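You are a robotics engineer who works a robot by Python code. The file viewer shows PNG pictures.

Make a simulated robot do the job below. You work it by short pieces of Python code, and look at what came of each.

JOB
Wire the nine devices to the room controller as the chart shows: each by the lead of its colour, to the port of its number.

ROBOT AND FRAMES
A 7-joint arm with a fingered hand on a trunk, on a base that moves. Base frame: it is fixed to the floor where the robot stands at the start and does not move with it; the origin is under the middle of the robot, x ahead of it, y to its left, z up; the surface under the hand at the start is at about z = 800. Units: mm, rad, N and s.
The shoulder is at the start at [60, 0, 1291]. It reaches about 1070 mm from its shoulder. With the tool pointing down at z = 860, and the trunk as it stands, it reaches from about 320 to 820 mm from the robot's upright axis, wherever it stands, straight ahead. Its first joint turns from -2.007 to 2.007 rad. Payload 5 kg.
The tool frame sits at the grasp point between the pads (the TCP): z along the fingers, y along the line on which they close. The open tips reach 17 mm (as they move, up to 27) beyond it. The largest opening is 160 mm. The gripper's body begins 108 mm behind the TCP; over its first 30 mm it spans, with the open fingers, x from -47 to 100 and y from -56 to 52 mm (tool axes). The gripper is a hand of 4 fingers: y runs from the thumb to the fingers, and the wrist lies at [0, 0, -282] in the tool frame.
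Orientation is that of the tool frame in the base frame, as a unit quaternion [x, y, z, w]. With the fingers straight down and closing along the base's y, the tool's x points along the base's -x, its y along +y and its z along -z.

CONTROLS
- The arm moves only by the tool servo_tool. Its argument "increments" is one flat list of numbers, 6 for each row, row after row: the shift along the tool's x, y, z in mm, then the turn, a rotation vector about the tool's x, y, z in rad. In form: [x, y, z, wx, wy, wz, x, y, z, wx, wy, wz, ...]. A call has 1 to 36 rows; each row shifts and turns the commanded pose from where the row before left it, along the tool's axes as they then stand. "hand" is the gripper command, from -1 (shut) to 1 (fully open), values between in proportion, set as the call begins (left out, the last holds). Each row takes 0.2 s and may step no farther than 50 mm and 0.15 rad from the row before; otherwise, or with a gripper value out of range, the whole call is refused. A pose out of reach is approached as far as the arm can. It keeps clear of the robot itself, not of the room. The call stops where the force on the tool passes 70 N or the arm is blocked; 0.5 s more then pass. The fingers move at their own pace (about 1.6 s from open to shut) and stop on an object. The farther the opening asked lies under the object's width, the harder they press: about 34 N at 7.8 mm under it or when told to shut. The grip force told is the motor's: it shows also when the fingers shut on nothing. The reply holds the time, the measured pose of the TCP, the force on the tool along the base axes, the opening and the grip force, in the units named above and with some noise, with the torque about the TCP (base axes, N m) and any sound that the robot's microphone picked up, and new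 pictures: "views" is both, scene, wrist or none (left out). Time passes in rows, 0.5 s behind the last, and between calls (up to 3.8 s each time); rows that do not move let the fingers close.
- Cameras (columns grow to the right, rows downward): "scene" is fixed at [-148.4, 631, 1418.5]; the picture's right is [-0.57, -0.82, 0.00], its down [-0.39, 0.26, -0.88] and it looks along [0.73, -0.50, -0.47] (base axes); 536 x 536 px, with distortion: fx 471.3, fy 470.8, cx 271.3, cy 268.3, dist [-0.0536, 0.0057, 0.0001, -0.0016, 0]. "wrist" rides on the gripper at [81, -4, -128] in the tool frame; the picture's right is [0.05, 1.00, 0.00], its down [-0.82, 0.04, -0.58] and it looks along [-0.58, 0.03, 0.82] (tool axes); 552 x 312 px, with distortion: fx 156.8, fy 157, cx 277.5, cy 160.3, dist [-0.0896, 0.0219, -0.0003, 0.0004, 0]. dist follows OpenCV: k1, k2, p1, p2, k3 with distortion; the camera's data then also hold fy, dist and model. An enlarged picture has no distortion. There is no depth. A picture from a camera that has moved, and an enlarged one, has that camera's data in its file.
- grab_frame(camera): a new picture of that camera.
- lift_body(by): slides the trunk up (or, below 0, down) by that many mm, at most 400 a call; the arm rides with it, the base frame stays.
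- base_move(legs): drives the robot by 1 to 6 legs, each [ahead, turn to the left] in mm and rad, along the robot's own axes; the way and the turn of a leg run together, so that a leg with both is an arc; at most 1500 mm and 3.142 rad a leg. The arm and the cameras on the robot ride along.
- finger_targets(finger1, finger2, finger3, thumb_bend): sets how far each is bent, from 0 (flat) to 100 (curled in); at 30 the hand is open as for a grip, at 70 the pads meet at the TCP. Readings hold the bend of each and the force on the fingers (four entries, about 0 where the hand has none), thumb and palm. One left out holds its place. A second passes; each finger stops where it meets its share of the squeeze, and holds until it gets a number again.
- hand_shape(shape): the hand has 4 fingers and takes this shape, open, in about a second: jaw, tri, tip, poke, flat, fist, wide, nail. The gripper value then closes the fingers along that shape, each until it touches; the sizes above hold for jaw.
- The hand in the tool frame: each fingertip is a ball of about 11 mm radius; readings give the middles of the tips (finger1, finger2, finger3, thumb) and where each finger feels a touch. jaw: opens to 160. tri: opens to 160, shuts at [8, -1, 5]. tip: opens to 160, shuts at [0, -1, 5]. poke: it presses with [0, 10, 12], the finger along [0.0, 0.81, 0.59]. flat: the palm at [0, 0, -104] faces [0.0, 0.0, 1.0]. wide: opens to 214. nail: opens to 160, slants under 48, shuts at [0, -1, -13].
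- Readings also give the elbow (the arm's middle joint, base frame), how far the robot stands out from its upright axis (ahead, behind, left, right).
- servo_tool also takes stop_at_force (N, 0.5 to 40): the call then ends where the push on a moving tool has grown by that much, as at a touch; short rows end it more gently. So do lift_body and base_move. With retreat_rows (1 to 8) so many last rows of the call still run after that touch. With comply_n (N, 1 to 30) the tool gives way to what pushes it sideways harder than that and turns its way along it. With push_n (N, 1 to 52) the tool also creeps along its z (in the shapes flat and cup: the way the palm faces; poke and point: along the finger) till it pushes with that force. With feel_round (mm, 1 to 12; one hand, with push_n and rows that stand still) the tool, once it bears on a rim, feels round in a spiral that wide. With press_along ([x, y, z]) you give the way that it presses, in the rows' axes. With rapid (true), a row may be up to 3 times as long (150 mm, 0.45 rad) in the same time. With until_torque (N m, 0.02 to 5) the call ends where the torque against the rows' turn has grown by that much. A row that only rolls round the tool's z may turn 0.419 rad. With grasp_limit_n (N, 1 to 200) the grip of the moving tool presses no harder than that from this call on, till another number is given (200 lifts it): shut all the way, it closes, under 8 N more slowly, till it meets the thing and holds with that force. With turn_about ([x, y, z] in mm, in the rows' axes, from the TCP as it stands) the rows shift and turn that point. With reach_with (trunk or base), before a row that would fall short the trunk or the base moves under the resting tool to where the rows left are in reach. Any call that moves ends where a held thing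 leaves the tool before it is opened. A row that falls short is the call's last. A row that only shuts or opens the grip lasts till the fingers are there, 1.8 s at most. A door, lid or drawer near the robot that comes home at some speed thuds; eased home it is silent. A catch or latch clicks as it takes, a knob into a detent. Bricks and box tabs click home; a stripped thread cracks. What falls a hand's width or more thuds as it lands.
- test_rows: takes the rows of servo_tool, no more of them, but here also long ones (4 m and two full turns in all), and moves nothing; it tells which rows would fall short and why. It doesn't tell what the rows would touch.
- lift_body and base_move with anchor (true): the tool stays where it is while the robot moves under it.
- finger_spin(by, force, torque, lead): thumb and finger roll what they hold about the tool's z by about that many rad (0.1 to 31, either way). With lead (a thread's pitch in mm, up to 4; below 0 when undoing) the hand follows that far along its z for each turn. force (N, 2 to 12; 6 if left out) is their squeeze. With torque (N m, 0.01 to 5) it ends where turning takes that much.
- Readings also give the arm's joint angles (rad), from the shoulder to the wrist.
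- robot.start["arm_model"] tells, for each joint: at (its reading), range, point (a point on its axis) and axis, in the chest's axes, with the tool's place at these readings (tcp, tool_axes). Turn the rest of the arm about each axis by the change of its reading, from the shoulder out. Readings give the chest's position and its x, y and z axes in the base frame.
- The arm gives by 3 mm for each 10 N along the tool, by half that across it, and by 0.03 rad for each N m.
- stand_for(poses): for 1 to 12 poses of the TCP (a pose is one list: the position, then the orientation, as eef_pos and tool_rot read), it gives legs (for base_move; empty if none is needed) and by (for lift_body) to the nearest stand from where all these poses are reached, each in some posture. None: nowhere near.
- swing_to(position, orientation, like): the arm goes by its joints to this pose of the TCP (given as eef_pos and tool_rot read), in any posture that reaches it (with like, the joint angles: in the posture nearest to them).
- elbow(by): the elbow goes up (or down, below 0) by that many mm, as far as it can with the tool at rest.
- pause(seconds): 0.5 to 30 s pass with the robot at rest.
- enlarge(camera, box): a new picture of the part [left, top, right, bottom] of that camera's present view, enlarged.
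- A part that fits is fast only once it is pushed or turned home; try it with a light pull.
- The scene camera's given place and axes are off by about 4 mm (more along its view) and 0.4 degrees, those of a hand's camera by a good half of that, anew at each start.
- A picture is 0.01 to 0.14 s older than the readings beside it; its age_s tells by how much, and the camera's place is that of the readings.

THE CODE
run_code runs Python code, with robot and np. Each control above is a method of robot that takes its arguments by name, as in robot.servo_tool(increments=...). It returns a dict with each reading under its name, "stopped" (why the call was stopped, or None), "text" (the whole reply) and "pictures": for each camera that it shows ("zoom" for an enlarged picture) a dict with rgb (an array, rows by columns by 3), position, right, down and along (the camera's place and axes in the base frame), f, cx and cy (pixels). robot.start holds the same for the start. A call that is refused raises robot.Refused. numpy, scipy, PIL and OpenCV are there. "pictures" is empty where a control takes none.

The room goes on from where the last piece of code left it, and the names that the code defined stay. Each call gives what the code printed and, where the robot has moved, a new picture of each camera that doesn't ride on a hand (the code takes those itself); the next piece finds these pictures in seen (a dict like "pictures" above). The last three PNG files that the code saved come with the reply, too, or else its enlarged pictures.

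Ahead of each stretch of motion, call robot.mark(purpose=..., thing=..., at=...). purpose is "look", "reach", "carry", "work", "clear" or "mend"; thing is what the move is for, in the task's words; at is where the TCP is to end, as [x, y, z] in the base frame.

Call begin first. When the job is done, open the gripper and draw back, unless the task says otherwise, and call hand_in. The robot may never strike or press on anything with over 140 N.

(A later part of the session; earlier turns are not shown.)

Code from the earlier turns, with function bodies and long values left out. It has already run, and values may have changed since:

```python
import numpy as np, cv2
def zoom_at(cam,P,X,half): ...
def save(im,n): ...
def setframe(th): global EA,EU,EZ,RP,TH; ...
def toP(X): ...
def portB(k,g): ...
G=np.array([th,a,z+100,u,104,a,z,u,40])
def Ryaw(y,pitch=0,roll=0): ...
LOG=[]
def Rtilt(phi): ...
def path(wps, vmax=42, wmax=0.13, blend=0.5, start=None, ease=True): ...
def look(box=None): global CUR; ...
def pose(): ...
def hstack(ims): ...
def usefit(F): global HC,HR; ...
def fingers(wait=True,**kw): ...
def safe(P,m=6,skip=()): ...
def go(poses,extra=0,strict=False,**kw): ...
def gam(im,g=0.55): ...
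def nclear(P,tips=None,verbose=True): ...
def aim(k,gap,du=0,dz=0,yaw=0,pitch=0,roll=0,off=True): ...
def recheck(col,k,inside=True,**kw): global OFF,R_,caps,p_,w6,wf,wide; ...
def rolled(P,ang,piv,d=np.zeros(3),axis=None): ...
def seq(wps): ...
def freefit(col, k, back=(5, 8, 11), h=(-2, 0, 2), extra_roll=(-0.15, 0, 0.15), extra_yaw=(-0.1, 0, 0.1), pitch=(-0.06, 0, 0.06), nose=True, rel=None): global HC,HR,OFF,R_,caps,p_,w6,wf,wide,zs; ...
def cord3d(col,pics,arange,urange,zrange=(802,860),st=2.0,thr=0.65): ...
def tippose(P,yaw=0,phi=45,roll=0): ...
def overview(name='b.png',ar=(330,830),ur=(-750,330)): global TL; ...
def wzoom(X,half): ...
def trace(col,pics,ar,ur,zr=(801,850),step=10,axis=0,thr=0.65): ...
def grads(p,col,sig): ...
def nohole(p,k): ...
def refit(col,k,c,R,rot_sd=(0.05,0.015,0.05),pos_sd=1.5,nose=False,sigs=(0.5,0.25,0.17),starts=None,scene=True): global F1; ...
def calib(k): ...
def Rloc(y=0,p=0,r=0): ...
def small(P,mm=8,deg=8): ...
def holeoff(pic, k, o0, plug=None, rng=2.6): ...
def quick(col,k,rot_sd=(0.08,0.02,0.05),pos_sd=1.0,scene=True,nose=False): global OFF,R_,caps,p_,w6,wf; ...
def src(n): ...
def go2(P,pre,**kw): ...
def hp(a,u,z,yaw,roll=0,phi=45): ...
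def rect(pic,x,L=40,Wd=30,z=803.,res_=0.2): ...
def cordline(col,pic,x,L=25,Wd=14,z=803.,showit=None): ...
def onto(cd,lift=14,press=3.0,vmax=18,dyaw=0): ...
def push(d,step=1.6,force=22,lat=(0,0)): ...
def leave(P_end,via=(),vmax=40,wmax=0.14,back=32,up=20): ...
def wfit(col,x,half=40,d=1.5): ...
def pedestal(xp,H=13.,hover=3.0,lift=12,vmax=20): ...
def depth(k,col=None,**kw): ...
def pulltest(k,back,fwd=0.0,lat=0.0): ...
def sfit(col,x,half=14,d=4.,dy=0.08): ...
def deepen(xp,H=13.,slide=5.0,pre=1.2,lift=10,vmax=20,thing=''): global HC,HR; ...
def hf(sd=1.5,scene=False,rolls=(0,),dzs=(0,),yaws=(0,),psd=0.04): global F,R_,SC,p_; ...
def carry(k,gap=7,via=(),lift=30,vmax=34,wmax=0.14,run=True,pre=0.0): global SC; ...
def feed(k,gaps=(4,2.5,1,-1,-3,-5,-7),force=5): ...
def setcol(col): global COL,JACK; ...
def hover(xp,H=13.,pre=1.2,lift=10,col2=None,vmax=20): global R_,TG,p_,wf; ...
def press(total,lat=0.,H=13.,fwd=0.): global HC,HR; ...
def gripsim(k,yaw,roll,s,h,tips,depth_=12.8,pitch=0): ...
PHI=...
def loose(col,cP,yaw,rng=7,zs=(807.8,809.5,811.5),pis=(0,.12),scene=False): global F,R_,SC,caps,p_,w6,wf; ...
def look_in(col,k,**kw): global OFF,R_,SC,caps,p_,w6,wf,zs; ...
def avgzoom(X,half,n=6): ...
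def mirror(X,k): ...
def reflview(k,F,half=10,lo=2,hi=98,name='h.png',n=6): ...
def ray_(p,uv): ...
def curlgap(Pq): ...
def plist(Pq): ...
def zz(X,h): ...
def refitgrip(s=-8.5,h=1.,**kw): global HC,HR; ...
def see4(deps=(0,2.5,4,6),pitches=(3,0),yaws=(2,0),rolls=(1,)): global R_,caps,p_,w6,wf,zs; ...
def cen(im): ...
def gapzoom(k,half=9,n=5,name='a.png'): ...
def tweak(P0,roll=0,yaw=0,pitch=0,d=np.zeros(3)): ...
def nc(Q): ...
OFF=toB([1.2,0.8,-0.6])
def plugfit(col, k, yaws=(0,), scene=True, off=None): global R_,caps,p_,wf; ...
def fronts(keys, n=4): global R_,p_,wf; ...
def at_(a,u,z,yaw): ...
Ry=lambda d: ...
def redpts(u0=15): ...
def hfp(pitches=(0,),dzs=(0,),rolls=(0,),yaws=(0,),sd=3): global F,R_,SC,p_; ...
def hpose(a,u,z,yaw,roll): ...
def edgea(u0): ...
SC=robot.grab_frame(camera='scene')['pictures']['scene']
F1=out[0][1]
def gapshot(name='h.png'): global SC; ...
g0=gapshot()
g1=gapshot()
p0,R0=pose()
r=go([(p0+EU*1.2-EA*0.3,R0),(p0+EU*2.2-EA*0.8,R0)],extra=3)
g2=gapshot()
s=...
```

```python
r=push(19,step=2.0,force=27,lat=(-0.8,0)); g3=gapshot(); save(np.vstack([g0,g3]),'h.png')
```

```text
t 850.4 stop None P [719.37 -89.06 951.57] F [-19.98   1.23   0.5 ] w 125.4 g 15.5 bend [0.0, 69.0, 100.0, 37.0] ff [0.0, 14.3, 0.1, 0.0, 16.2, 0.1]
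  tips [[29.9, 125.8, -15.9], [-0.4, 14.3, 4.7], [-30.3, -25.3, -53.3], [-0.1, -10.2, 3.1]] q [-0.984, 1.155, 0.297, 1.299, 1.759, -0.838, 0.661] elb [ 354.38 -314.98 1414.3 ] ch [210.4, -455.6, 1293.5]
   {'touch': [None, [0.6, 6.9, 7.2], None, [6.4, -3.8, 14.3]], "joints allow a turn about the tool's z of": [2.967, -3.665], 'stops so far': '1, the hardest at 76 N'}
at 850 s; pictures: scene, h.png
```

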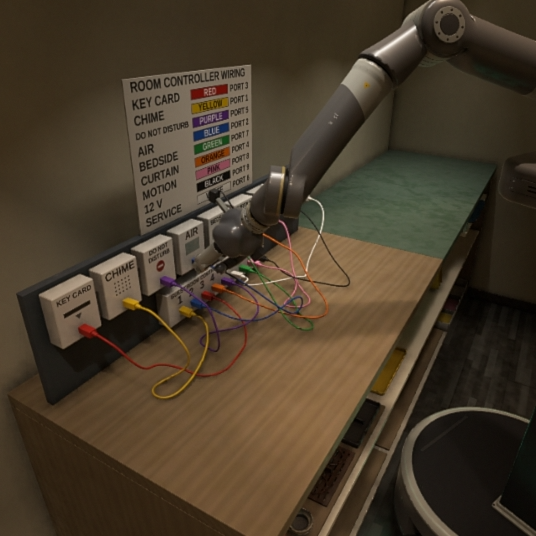

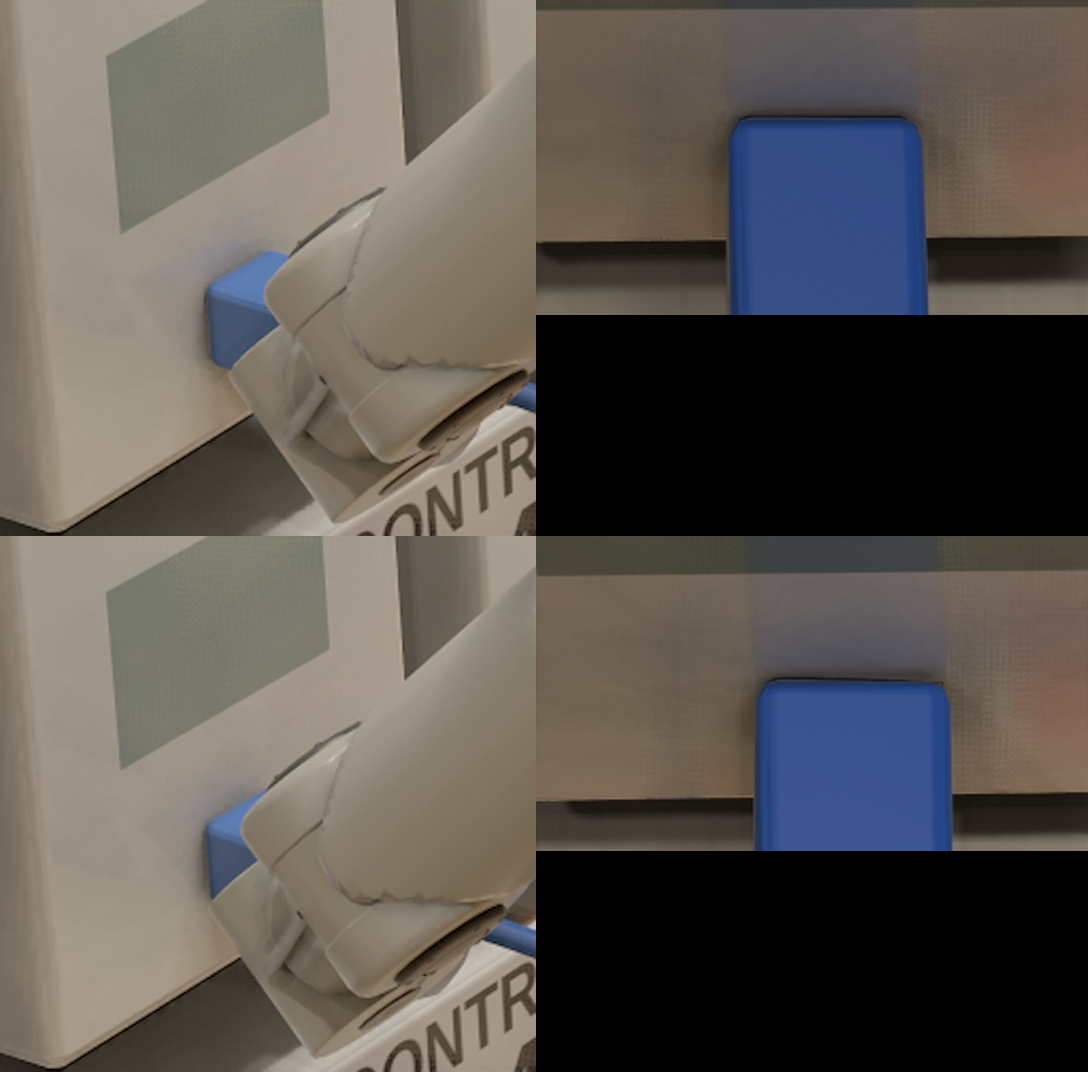

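```python
p0,R0=pose(); B=21.5
r=go([(p0-EA*d_+EU*2.2*d_/B,R0) for d_ in (5,10,14,17,19,20.5,B)],extra=4); print('pull',toP(np.array(r['mean force'])))
g4=gapshot(); save(np.vstack([g3,g4]),'h.png')
```

```text
t 852.7 stop None P [711.42 -91.72 950.71] F [4.81 1.05 0.4 ] w 122.4 g 3.7 bend [0.0, 69.0, 100.0, 37.0] ff [0.2, 3.3, 0.0, 0.0, 4.8, 0.0]
  tips [[29.9, 125.8, -15.9], [-0.6, 12.2, 6.3], [-30.3, -25.3, -53.3], [0.3, -6.7, 1.8]] q [-1.004, 1.136, 0.279, 1.344, 1.731, -0.848, 0.73] elb [ 348.54 -311.89 1422.5 ] ch [211.7, -455.2, 1294.2]
   {'mean force': [4.12, 2.88, 1.12], 'touch': [None, [1.5, 6.1, 11.4], None, [6.1, -1.1, 15.7]], "joints allow a turn about the tool's z of": [2.967, -3.665], 'stops so far': '1, the hardest at 76 N'}
pull [4.95 0.85 1.12]
at 853 s; pictures: scene, h.png
```

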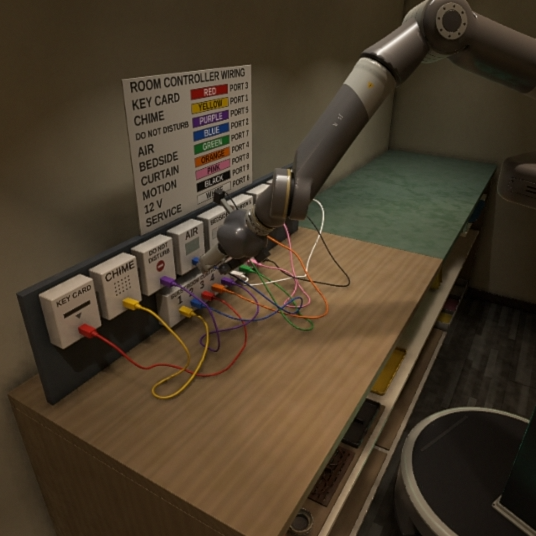

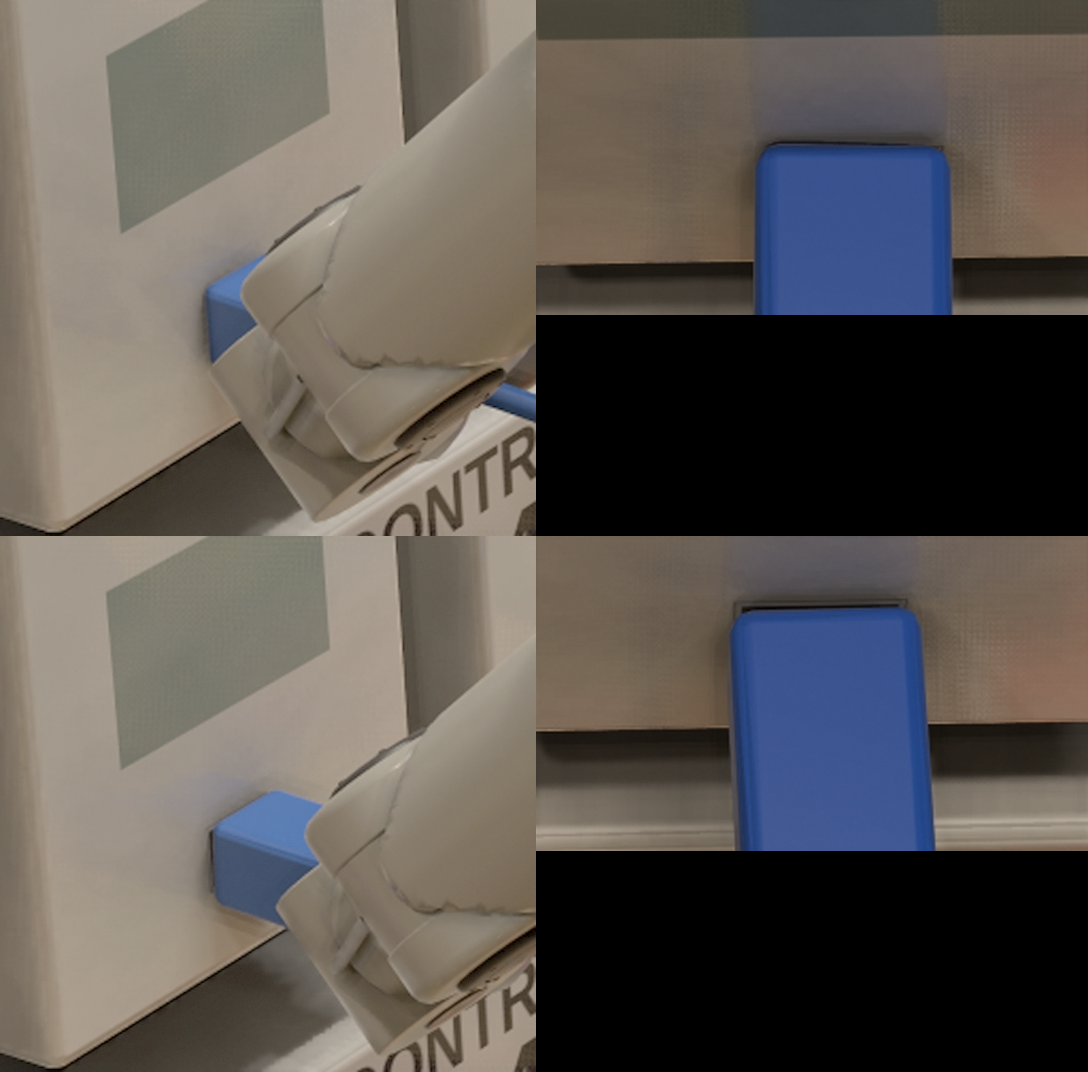

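```python
for i,l in enumerate(LOG):
    ff=l['finger forces']; t=l['fingertips']
    if ff[1]>11 and ff[4]>11 and t[3][1]<-15 and i>200: print(i,l['time'],toP(np.array(l['eef_pos'])).round(0),l['bend'],ff[1],ff[4],t[1],t[3],l.get('heard',''))
print()
for i in (175,176,177,186,187): l=LOG[i]; print(i,l['time'],l['stopped'],l['finger forces'],l.get('heard'))
```

```text
230 384.9 [ 509. -670.  832.] [1.0, 68.0, 100.0, 70.0] 11.6 11.1 [-0.1, 15.8, 7.0] [0.0, -19.0, 6.9] 
315 527.3 [459. -52. 832.] [1.0, 67.0, 100.0, 69.0] 11.6 11.3 [0.3, 16.6, 8.8] [-0.2, -18.2, 5.5] 
381 638.0 [735.   9. 950.] [1.0, 70.0, 100.0, 66.0] 12.6 11.9 [-0.3, 10.8, 4.8] [0.0, -17.2, 3.1] snap
407 677.5 [ 778. -748.  826.] [6.0, 68.0, 100.0, 68.0] 15.0 15.1 [0.3, 14.0, 5.8] [-0.4, -17.7, 4.9] 
408 682.7 [ 418. -691. 1205.] [6.0, 67.0, 100.0, 67.0] 15.6 15.6 [0.0, 16.7, 6.4] [0.6, -15.1, 2.5] 
409 689.3 [ 719. -156.  864.] [6.0, 66.0, 100.0, 68.0] 15.6 15.4 [0.0, 16.7, 6.4] [0.6, -15.1, 2.5] 
410 690.8 [ 720. -154.  851.] [6.0, 66.0, 100.0, 68.0] 15.6 15.4 [0.0, 16.7, 6.4] [0.6, -15.1, 2.5] 
411 691.6 [ 722. -156.  851.] [6.0, 66.0, 100.0, 68.0] 15.6 15.4 [0.0, 16.7, 6.4] [0.6, -15.1, 2.5] 
412 693.6 [ 726. -155.  851.] [6.0, 66.0, 100.0, 68.0] 15.8 15.5 [-0.7, 17.4, 7.3] [0.2, -15.2, 2.2] 
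413 694.9 [ 726. -155.  851.] [6.0, 66.0, 100.0, 68.0] 15.8 15.6 [-0.7, 17.4, 7.3] [0.2, -15.2, 2.2] 

175 284.6 None [0.0, 8.9, 0.0, 0.0, 8.1, 0.1] None
176 286.9 None [0.0, 8.8, 0.0, 0.0, 8.1, 0.0] None
177 289.4 stopped in row 6: the held thing left the tool; the commanded pose is now the measured one [0.0, 0.1, 0.0, 0.0, 0.1, 0.0] thud
186 307.5 None [0.0, 17.3, 0.1, 0.1, 17.8, 0.0] None
187 309.6 stopped in row 2: the held thing left the tool; the commanded pose is now the measured one [0.0, 0.0, 0.0, 0.0, 0.0, 0.0] thud
at 853 s; pictures: none, as the robot has not moved
```

```python
robot.mark(purpose='mend',thing='blue plug in AIR',at=[float(v) for v in pose()[0]+EA*23])
r=fingers(finger2=63.5,thumb_bend=64,wait=False)
d=depth('AIR',deps=(11,12.5),yaws=(-2,2),pitches=(-2,2),scene=False); print(d)
R1=Ryaw(np.radians(-5),0,np.radians(-3))@Rtilt(PHI); pin=np.array([0,-1.,5.3])
tgt=portB('AIR',G)-EA*(0.8+15+9.5)+EZ*0.5-OFF; p1=tgt-R1@pin; print(toP(pose()[0]),toP(p1),toP(OFF))
P=safe(path([(p1,R1)],vmax=9,wmax=0.08),m=3); print(len(P),nclear((p1,R1)))
```

```text
t 854.4 stop None P [709.81 -92.16 948.94] F [-0.63  0.3   1.3 ] w 135.2 g 0.1 bend [0.0, 63.0, 100.0, 65.0] ff [0.0, 0.1, 0.1, 0.0, 0.1, 0.1]
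  tips [[29.9, 125.8, -15.9], [0.0, 24.8, 6.6], [-30.3, -25.3, -53.3], [-0.6, -20.2, 1.9]] q [-1.004, 1.136, 0.281, 1.346, 1.735, -0.848, 0.728] elb [ 348.54 -311.89 1422.5 ] ch [211.4, -455.4, 1294.2]
   {'mean force': [0.94, 0.66, 0.16], 'stops so far': '1, the hardest at 76 N'}
no holes
ypr [-0.02 -1.76 -1.65] tip [10.95  0.72 -0.05] [1.09] [142]
tips in plug frame: finger [-32.93 -22.76  -0.37] thumb [-33.21  22.29   3.81]
[10.95  0.72 -0.05]
[709.81 -92.16 948.94] [733.26 -95.69 950.22] [ 0.58  1.56 -0.28]
{'dev': (13.1, 'thtip', 4)}
5 {}
at 854 s; pictures: scene, a.png
```

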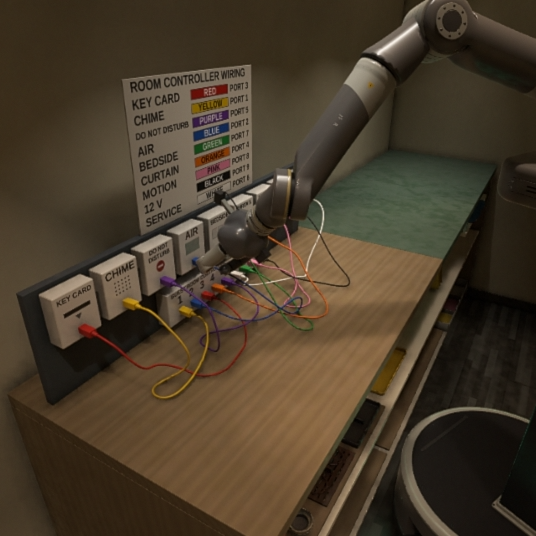

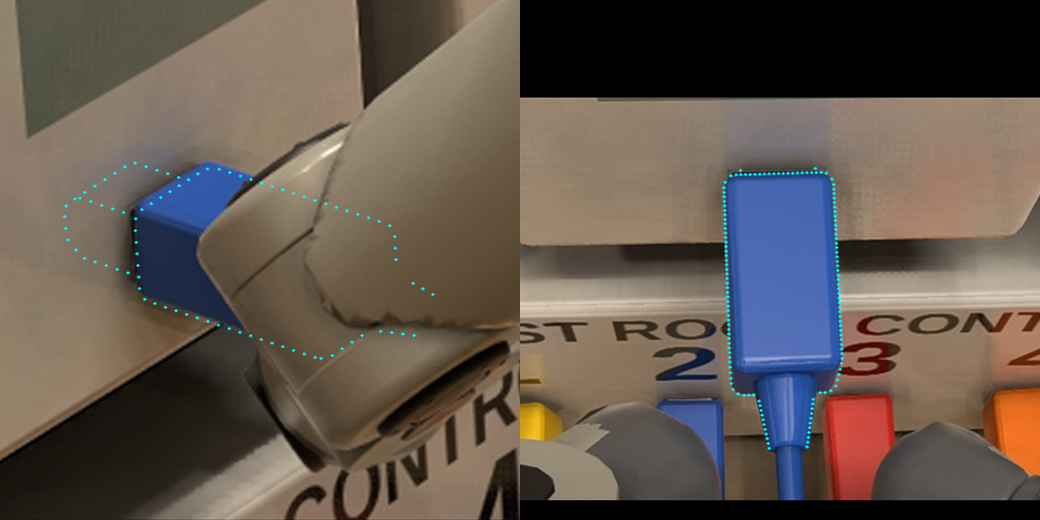

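```python
r=fingers(thumb_bend=61,wait=False)
r=go(P); d=depth('AIR',deps=(11,12.5),yaws=(-2,2),pitches=(-2,2),scene=False); print(d)
p_,R_=pose(); print('pin in plug frame',(p_+OFF+R_@pin-F1['c'])@F1['R'])
```

```text
t 855.3 stop None P [709.84 -91.86 948.64] F [-0.54  0.26  0.8 ] w 146.3 g 0.0 bend [0.0, 63.0, 100.0, 61.0] ff [0.0, 0.0, 0.0, 0.1, 0.0, 0.0]
  tips [[29.9, 125.8, -15.9], [0.0, 24.8, 6.6], [-30.3, -25.3, -53.3], [0.0, -30.8, 3.8]] q [-1.004, 1.136, 0.281, 1.344, 1.735, -0.848, 0.728] elb [ 348.54 -311.89 1422.5 ] ch [211.4, -455.4, 1294.2]
   {'mean force': [0.02, -0.17, -0.04], 'stops so far': '1, the hardest at 76 N'}
t 856.8 stop None P [733.64 -96.73 951.76] F [ 0.14 -0.18  0.  ] w 146.2 g 0.1 bend [0.0, 63.0, 100.0, 61.0] ff [0.1, 0.0, 0.0, 0.2, 0.0, 0.1]
  tips [[29.9, 125.8, -15.9], [0.0, 24.8, 6.6], [-30.3, -25.3, -53.3], [0.0, -30.8, 3.8]] q [-0.988, 1.183, 0.3, 1.234, 1.822, -0.901, 0.588] elb [ 360.95 -310.66 1404.4 ] ch [211.3, -455.4, 1294.2]
   {"joints allow a turn about the tool's z of": [2.967, -3.491], 'stops so far': '1, the hardest at 76 N'}
no holes
ypr [ 0.21 -1.8  -1.32] tip [11.8   0.3   0.45] [1.08] [138]
tips in plug frame: finger [-10.13 -27.04   2.6 ] thumb [-7.39 28.56  2.85]
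[11.8   0.3   0.45]
pin in plug frame [-8.86 -1.24  2.72]
at 857 s; pictures: scene, a.png
```

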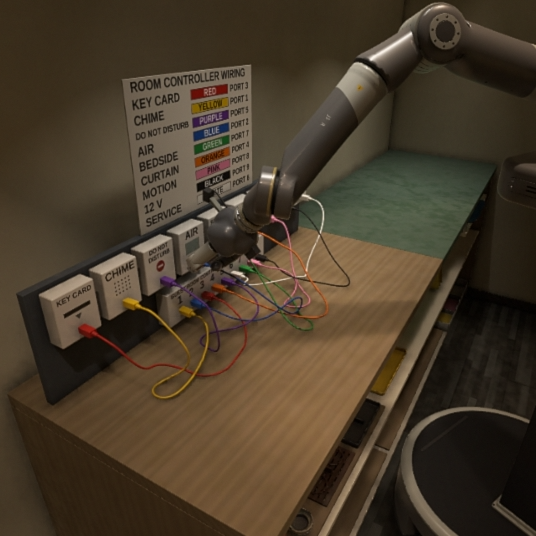

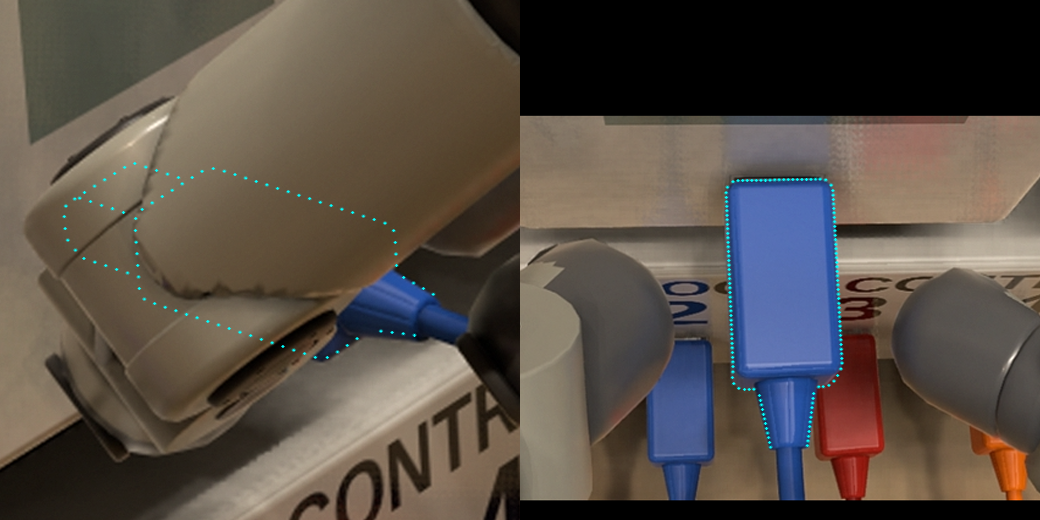

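```python
p0,R0=pose(); r=go([(p0-EZ*2.6+EU*1.0-EA*0.5,R0)])
r=fingers(finger2=73,thumb_bend=67,wait=False)
d=depth('AIR',deps=(11,12.5),yaws=(-2,2),pitches=(-2,2),scene=False); print(d)
```

```text
t 857.3 stop None P [732.17 -95.24 950.17] F [0.36 0.05 0.3 ] w 146.2 g 0.1 bend [0.0, 63.0, 100.0, 61.0] ff [0.0, 0.1, 0.1, 0.1, 0.0, 0.1]
  tips [[29.9, 125.8, -15.9], [0.0, 24.8, 6.6], [-30.3, -25.3, -53.3], [0.0, -30.8, 3.8]] q [-0.991, 1.189, 0.298, 1.229, 1.822, -0.901, 0.59] elb [ 357.19 -312.54 1399.9 ] ch [211.4, -455.5, 1294.2]
   {"joints allow a turn about the tool's z of": [2.967, -3.491], 'stops so far': '1, the hardest at 76 N'}
t 858.5 stop None P [731.83 -94.71 950.26] F [-0.68  0.43  0.2 ] w 135.4 g 11.8 bend [0.0, 68.0, 100.0, 67.0] ff [0.0, 11.4, 0.0, 0.0, 11.6, 0.0]
  tips [[29.9, 125.8, -15.9], [-0.1, 14.1, 6.4], [-30.3, -25.3, -53.3], [0.5, -18.0, 5.0]] q [-0.991, 1.189, 0.3, 1.229, 1.822, -0.901, 0.59] elb [ 358.05 -307.42 1403.5 ] ch [211.3, -455.4, 1294.2]
   {'mean force': [-0.3, -0.79, 0.25], 'touch': [None, [0.2, 6.4, 5.0], None, [0.9, -10.8, 6.7]], 'stops so far': '1, the hardest at 76 N'}
no holes
ypr [-2.22 -2.08 -2.67] tip [10.7   0.59  0.58] [1.06] [89]
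tips in plug frame: finger [ -9.58 -16.22   0.52] thumb [-8.71 15.88  1.69]
[10.7   0.59  0.58]
at 859 s; pictures: scene, a.png
```

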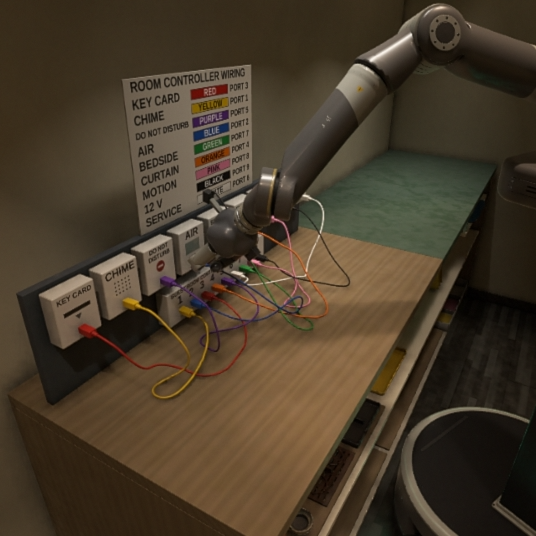

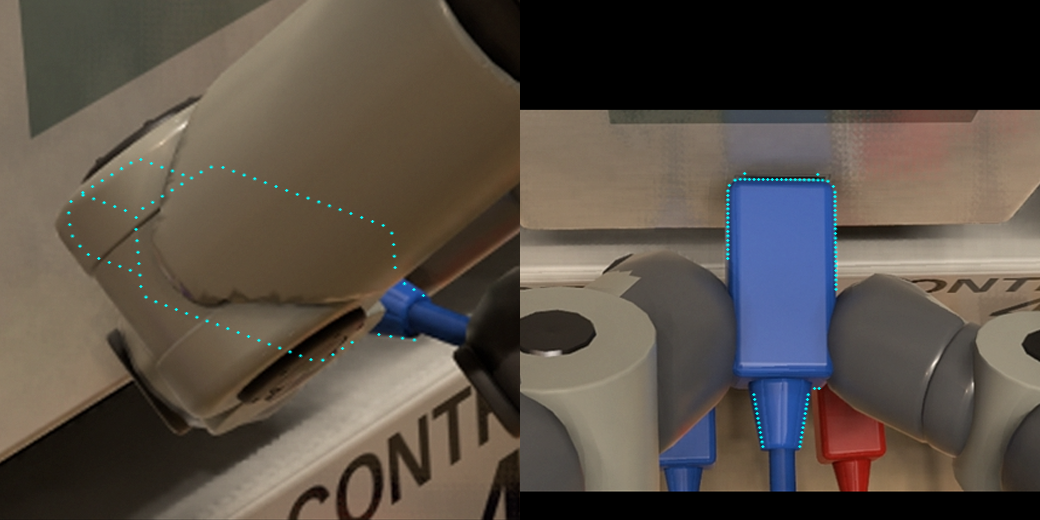

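```python
p0,R0=pose()
r=go([(p0-EA*d_,R0) for d_ in (1.5,3,4.5,6,7.5,9,11.5,14.5,17.5,19.5)],stop_at_force=10)
g5=gapshot(); save(g5,'h.png')
```

```text
t 860.2 stop stopped in row 6: the force on the tool changed by as much as was asked; the commanded pose now lies on the row's line, as far along as the tool got P [731.65 -94.82 949.36] F [ 2.02 -0.4   0.4 ] w 133.9 g 11.0 bend [0.0, 67.0, 100.0, 67.0] ff [0.0, 11.2, 0.1, 0.0, 11.4, 0.0]
  tips [[29.9, 125.8, -15.9], [-0.3, 16.4, 7.0], [-30.3, -25.3, -53.3], [0.0, -18.3, 4.0]] q [-0.995, 1.185, 0.295, 1.237, 1.817, -0.902, 0.604] elb [ 356.74 -310.45 1404.9 ] ch [211.5, -455.3, 1294.2]
   {'touch': [None, [0.0, 8.0, 6.0], None, [0.6, -7.6, 5.9]], "joints allow a turn about the tool's z of": [2.967, -3.491], 'stops so far': '1, the hardest at 76 N', 'stopped in row 6': "the force on the tool changed by as much as was asked; the commanded pose now lies on the row's line, as far along as the tool got"}
at 860 s; pictures: scene, h.png
```

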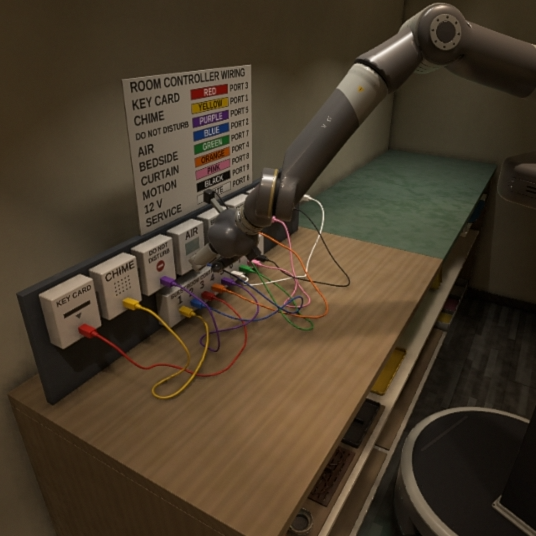

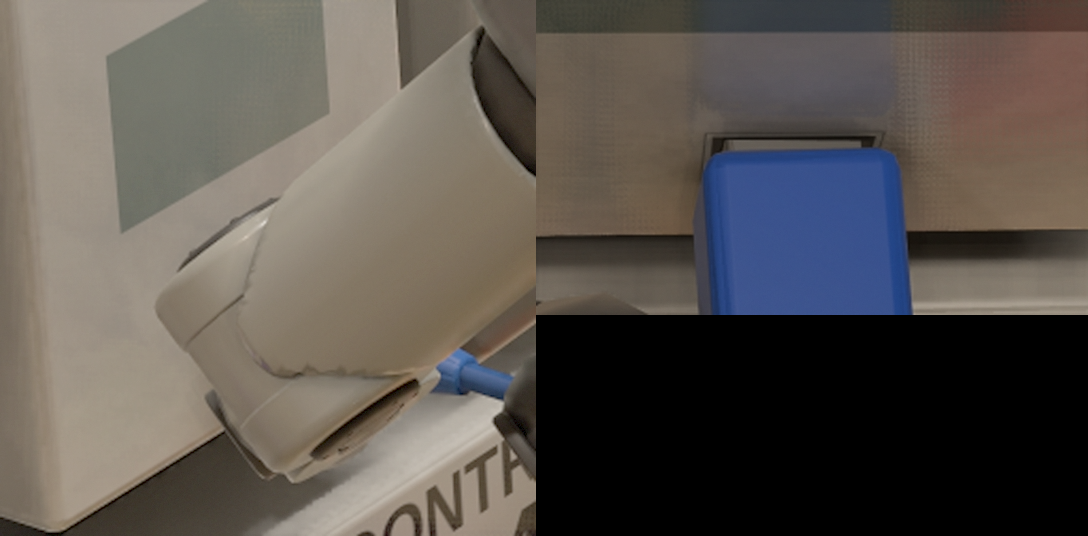

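```python
d=depth('AIR',deps=(9,10.5,12),yaws=(-2,2),pitches=(-2,2),scene=False); print(d)
```

```text
no holes
ypr [ 0.84 -1.29 -1.99] tip [10.8   1.08  0.17] [1.03] [101]
tips in plug frame: finger [-10.65 -17.12  -0.66] thumb [-9.1  17.65  0.87]
[10.8   1.08  0.17]
at 860 s; pictures: a.png
```

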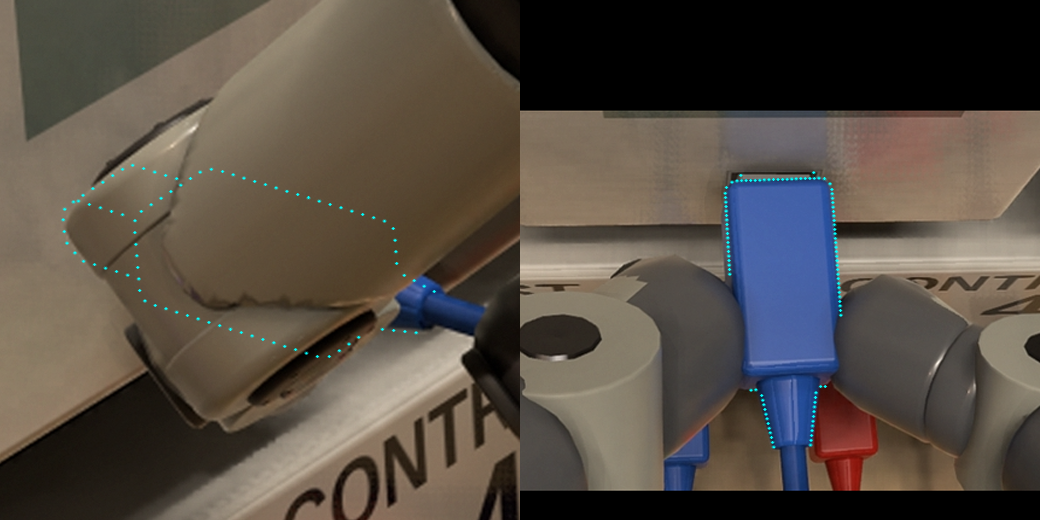

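```python
p0,R0=pose()
r=go([(p0-EA*d_,R0) for d_ in (3,6,9,12,15,17.5)],stop_at_force=17)
d=depth('AIR',deps=(-7,-4,0,4,8,10.5),yaws=(0,),pitches=(0,),scene=False); print(d)
```

```text
t 862.4 stop None P [714.76 -95.   948.06] F [ 0.14 -0.18 -0.3 ] w 133.7 g 11.7 bend [0.0, 67.0, 100.0, 67.0] ff [0.1, 11.3, 0.0, 0.1, 11.4, 0.0]
  tips [[29.9, 125.8, -15.9], [-0.3, 16.4, 7.0], [-30.3, -25.3, -53.3], [0.0, -18.3, 4.0]] q [-1.012, 1.159, 0.284, 1.299, 1.799, -0.906, 0.661] elb [ 349.97 -304.17 1414.5 ] ch [211.4, -455.4, 1294.2]
   {'touch': [None, [-0.2, 7.7, 5.7], None, [-0.5, -7.8, 6.3]], "joints allow a turn about the tool's z of": [2.967, -3.665], 'heard': 'pop', 'stops so far': '1, the hardest at 76 N'}
no holes
ypr [-0.05 -0.07 -0.28] tip [-6.69  0.64 -0.03] [0.81] [140]
tips in plug frame: finger [ -9.77 -17.43  -2.13] thumb [-8.77 17.38 -1.49]
[-6.69  0.64 -0.03]
at 862 s; pictures: scene, a.png
```

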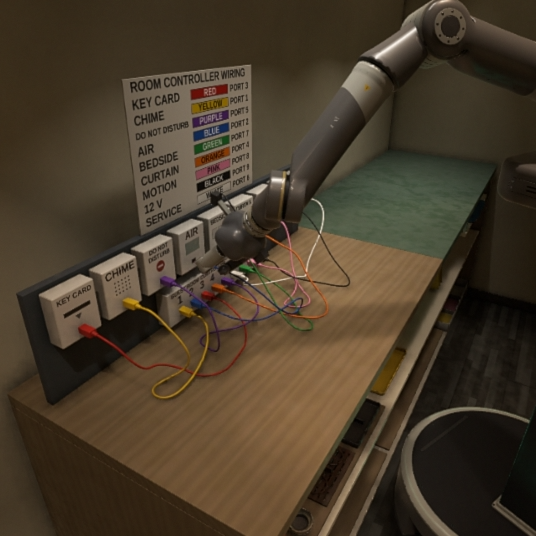

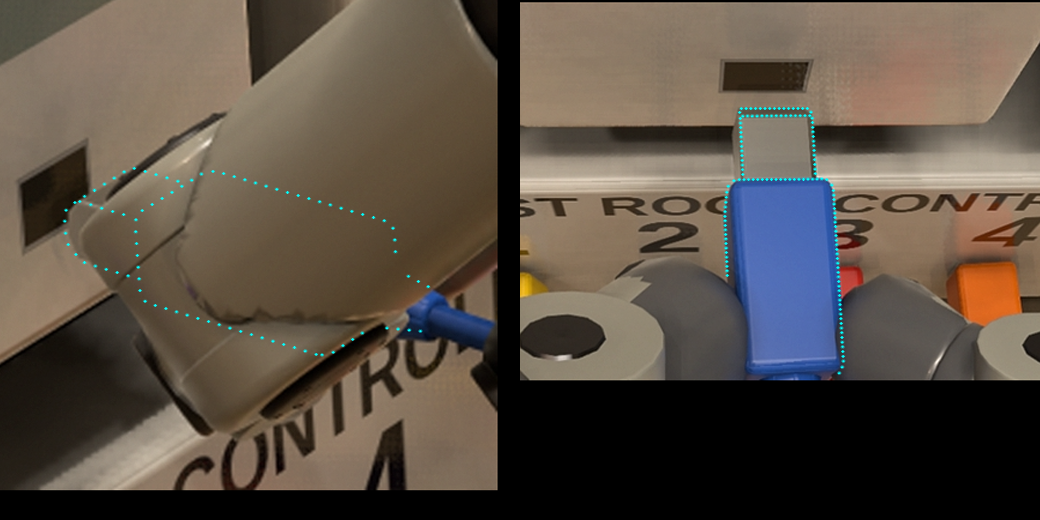

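```python
look(); p_,R_=pose(); usefit(F1)
recheck('blue','AIR',inside=False,scene=False,rot_sd=(0.08,0.05,0.06),pos_sd=1.5,starts=[np.r_[0,0,dz,0,pi_,0] for dz in (0,-1.5) for pi_ in (-.04,0,.04)]); usefit(F1)
d=quick('blue','AIR',scene=False,rot_sd=(0.08,0.04,0.06)); usefit(F1); print(d)
```

```text
holes [('AIR', np.float64(1.05))] off [ 0.46 -0.22  0.27] res [ 0. -0.]
predicted [-6.81 -1.14  0.51] [-0.05 -0.07 -0.28]
ypr [0.76 0.22 0.58] [157] [0.8] tip [-6.72 -0.96  0.23]
tips in plug frame: finger [-10.1  -17.11  -1.78] thumb [-8.61 17.68 -1.66]
hole edges 35.4 off [ 0.52 -0.06  0.28]
ypr [ 0.75 -0.11  0.59] [155] [0.81] tip [-6.72 -0.81  0.38]
tips in plug frame: finger [-10.05 -17.11  -1.7 ] thumb [-8.56 17.69 -1.59]
[-6.72 -0.81  0.38]
at 862 s; pictures: a.png, h.png
```

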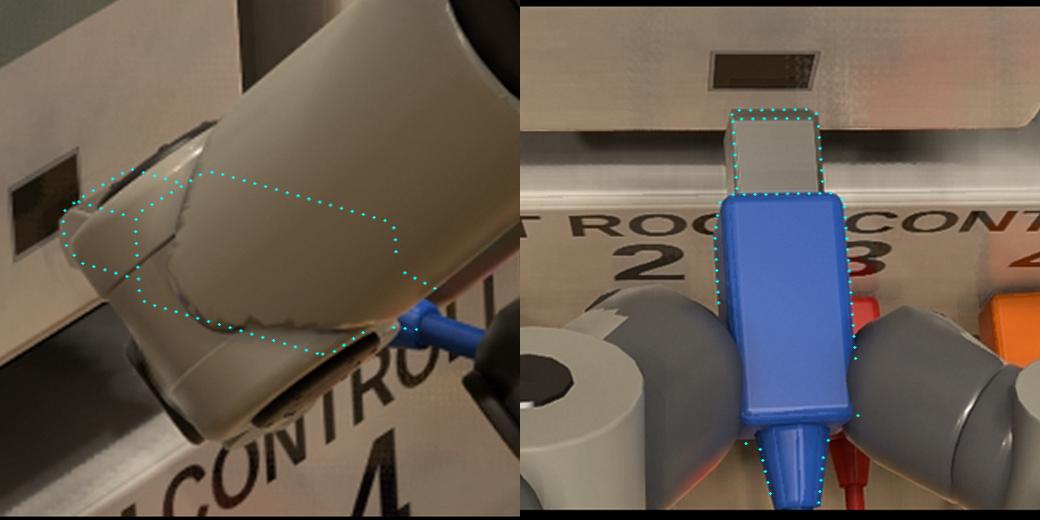

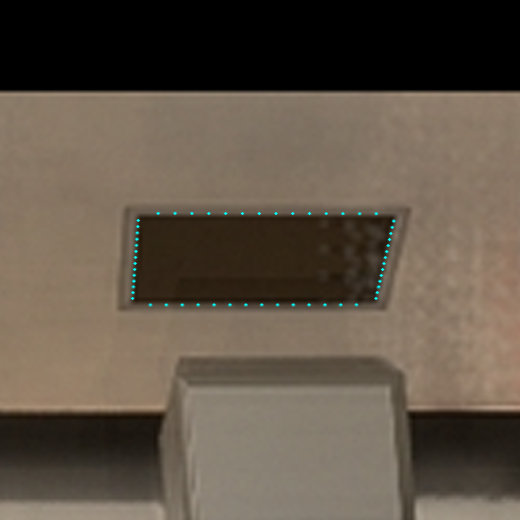

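```python
robot.mark(purpose='work',thing='blue plug into AIR',at=[float(v) for v in aim('AIR',-13)[0]])
p0,R0=pose(); L=EU*0.7+EZ*0.4
r=go([(p0+EA*d_+L*min(1,d_/4),R0) for d_ in (2.5,4.8,6.3,7.6,9,10.3,11.6,13)],stop_at_force=4); d=depth('AIR',deps=(0,2.5,5,8)); print(d)
```

```text
t 864.6 stop stopped in row 8: the force on the tool changed by as much as was asked; the commanded pose now lies on the row's line, as far along as the tool got P [723.21 -94.55 949.25] F [ 0.1  -0.27 -0.4 ] w 132.9 g 11.3 bend [0.0, 67.0, 100.0, 67.0] ff [0.1, 11.5, 0.1, 0.0, 11.8, 0.1]
  tips [[29.9, 125.8, -15.9], [-0.3, 16.4, 7.0], [-30.3, -25.3, -53.3], [0.6, -16.5, 3.7]] q [-1.004, 1.175, 0.291, 1.264, 1.812, -0.906, 0.63] elb [ 355.9  -310.83 1407.9 ] ch [211.3, -455.4, 1294.2]
   {'touch': [None, [-0.9, 8.6, 5.9], None, [0.0, -6.8, 4.4]], "joints allow a turn about the tool's z of": [2.967, -3.665], 'stops so far': '1, the hardest at 76 N', 'stopped in row 8': "the force on the tool changed by as much as was asked; the commanded pose now lies on the row's line, as far along as the tool got"}
no holes
ypr [ 1.28  2.75 -0.44] tip [ 1.95 -0.43 -0.43] [0.94] [108]
tips in plug frame: finger [-10.38 -16.67  -1.87] thumb [-8.59 16.33 -0.4 ]
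[ 1.95 -0.43 -0.43]
at 865 s; pictures: scene, a.png
```

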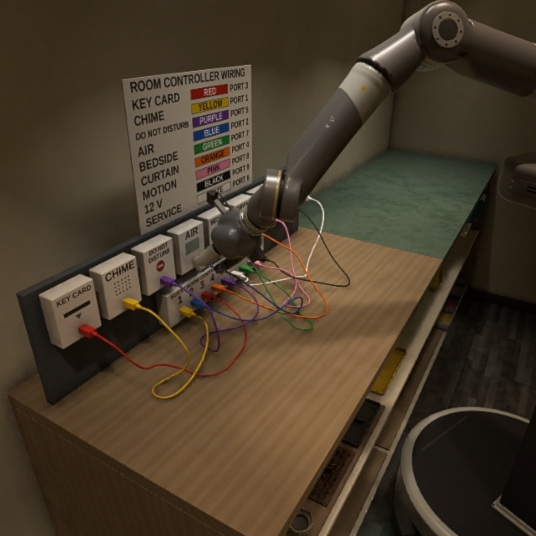

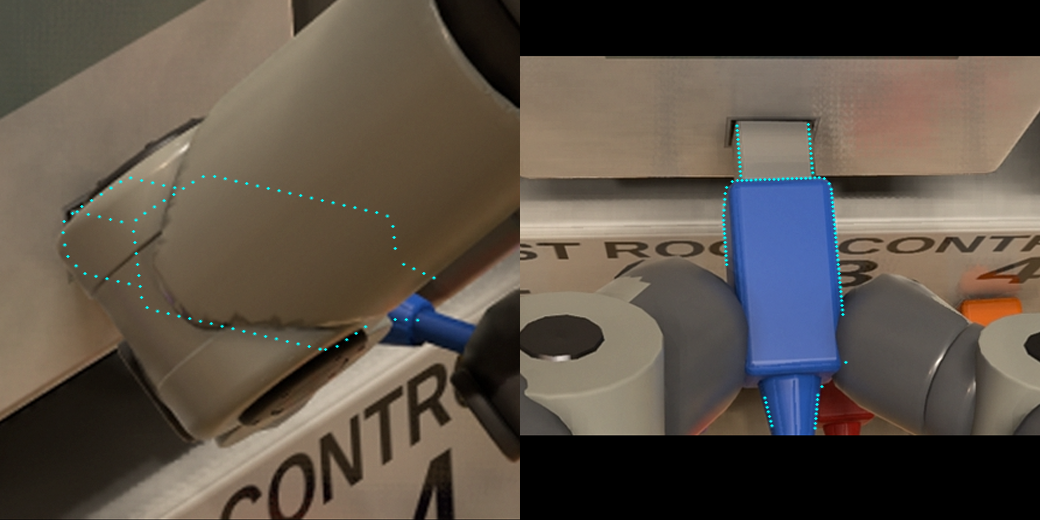

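```python
look(); w=wzoom(portB('AIR',G)-OFF,13); save(cv2.resize(gam(w['rgb']),None,fx=1.6,fy=1.6,interpolation=cv2.INTER_CUBIC),'h.png')
```

```text
at 865 s; pictures: h.png
```

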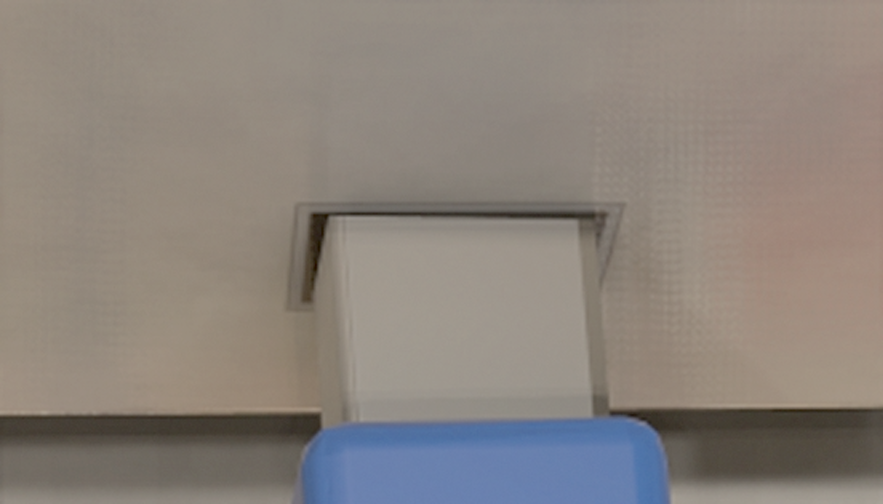

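```python
p0,R0=pose(); piv=portB('AIR',G)-OFF
P=[]
for i,d_ in enumerate((1,2.2,3.8,5.6,7.4,9.2,11,12.8,14.6,16.4,18)):
    k=min(1,(i+1)/2); P.append(rolled((p0,R0),-2.3*k,piv,d=EA*d_+EU*0.2*k))
r=go(small(P),extra=2,stop_at_force=16); d=depth('AIR',deps=(3,6,9,11.5,12.8)); print(d); g6=gapshot(); save(g6,'h.png')
```

```text
t 867.4 stop None P [734.7  -91.6  949.04] F [-12.43  -0.34   1.  ] w 131.8 g 13.0 bend [0.0, 66.0, 100.0, 67.0] ff [0.1, 13.2, 0.1, 0.1, 12.6, 0.0]
  tips [[29.9, 125.8, -15.9], [0.0, 17.1, 6.6], [-30.3, -25.3, -53.3], [-0.6, -16.0, 2.3]] q [-1.0, 1.218, 0.312, 1.171, 1.874, -0.951, 0.524] elb [ 358.81 -307.22 1392.  ] ch [210.9, -454.7, 1293.3]
   {'mean force': [-9.93, -5.48, 1.49], 'touch': [None, [-0.5, 9.6, 5.5], None, [0.3, -6.2, 4.0]], "joints allow a turn about the tool's z of": [2.967, -3.491], 'heard': 'snap', 'stops so far': '1, the hardest at 76 N'}
no holes
ypr [-0.76  2.4  -1.25] tip [11.62 -0.21 -0.3 ] [0.98] [92]
tips in plug frame: finger [ -8.16 -16.05  -0.85] thumb [-9.27 17.32 -0.8 ]
[11.62 -0.21 -0.3 ]
at 867 s; pictures: scene, a.png, h.png
```

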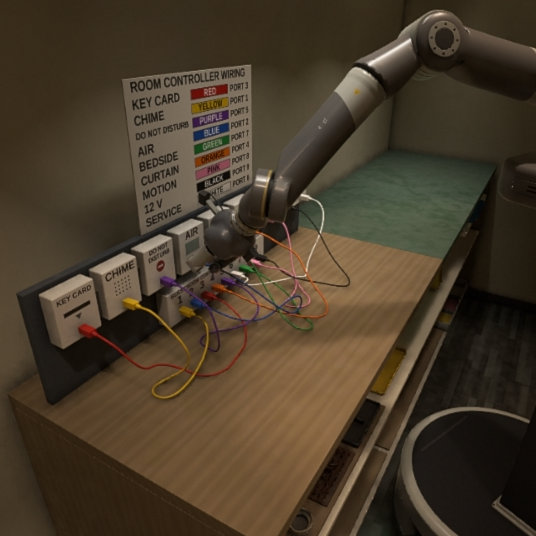

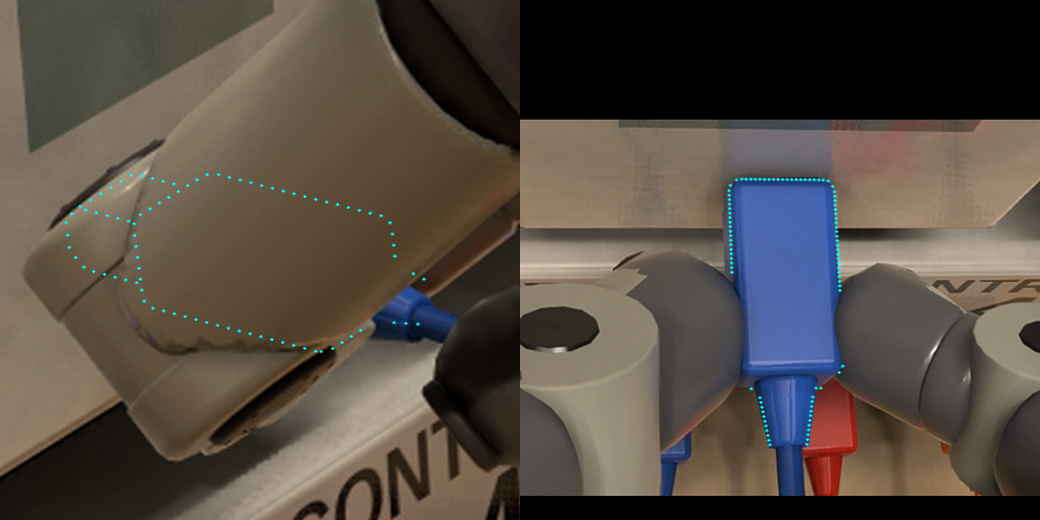

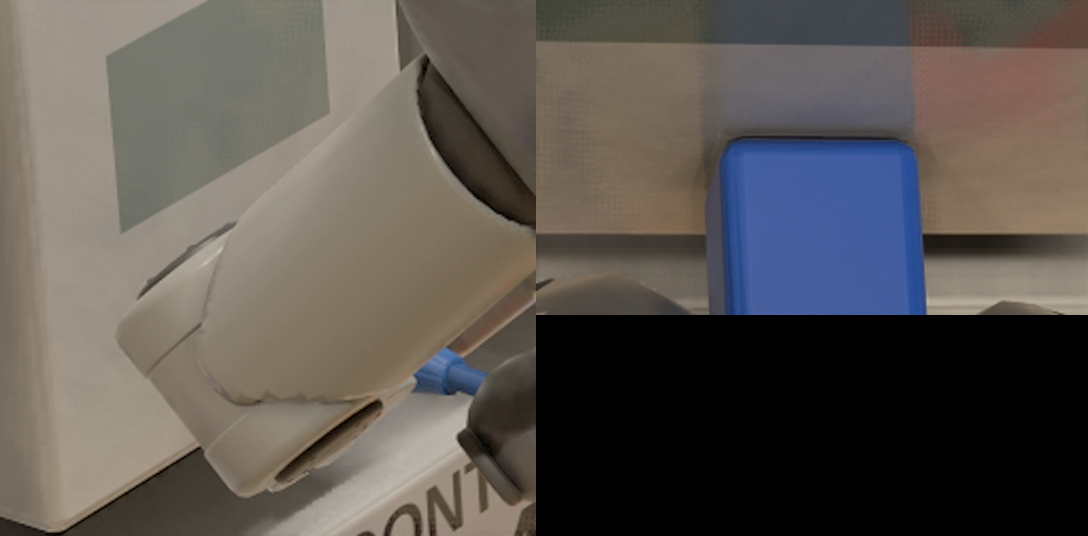

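```python
r,f,d=pulltest('AIR',9.6,lat=1.0); g7=gapshot(); save(np.vstack([g6,g7]),'h.png')
```

```text
t 868.5 stop None P [734.77 -93.53 949.43] F [3.85 1.84 0.  ] w 132.0 g 11.2 bend [0.0, 66.0, 100.0, 67.0] ff [0.0, 10.2, 0.1, 0.0, 12.0, 0.1]
  tips [[29.9, 125.8, -15.9], [0.0, 17.1, 6.6], [-30.3, -25.3, -53.3], [-0.6, -16.0, 2.3]] q [-1.004, 1.206, 0.304, 1.196, 1.861, -0.948, 0.548] elb [ 358.07 -308.31 1396.5 ] ch [212.0, -453.1, 1294.0]
   {'mean force': [2.29, 3.66, 0.24], 'touch': [None, [-0.2, 10.4, 6.2], None, [-0.2, -6.9, 4.1]], "joints allow a turn about the tool's z of": [2.967, -3.491], 'stops so far': '1, the hardest at 76 N'}
no holes
ypr [0.84 3.48 1.09] tip [11.69 -0.68 -0.92] [1.01] [71]
tips in plug frame: finger [ -8.63 -16.52   0.12] thumb [-8.82 16.84 -1.14]
pull [3.63 2.34 0.24] depth [11.69 -0.68 -0.92]
at 869 s; pictures: scene, a.png, h.png
```

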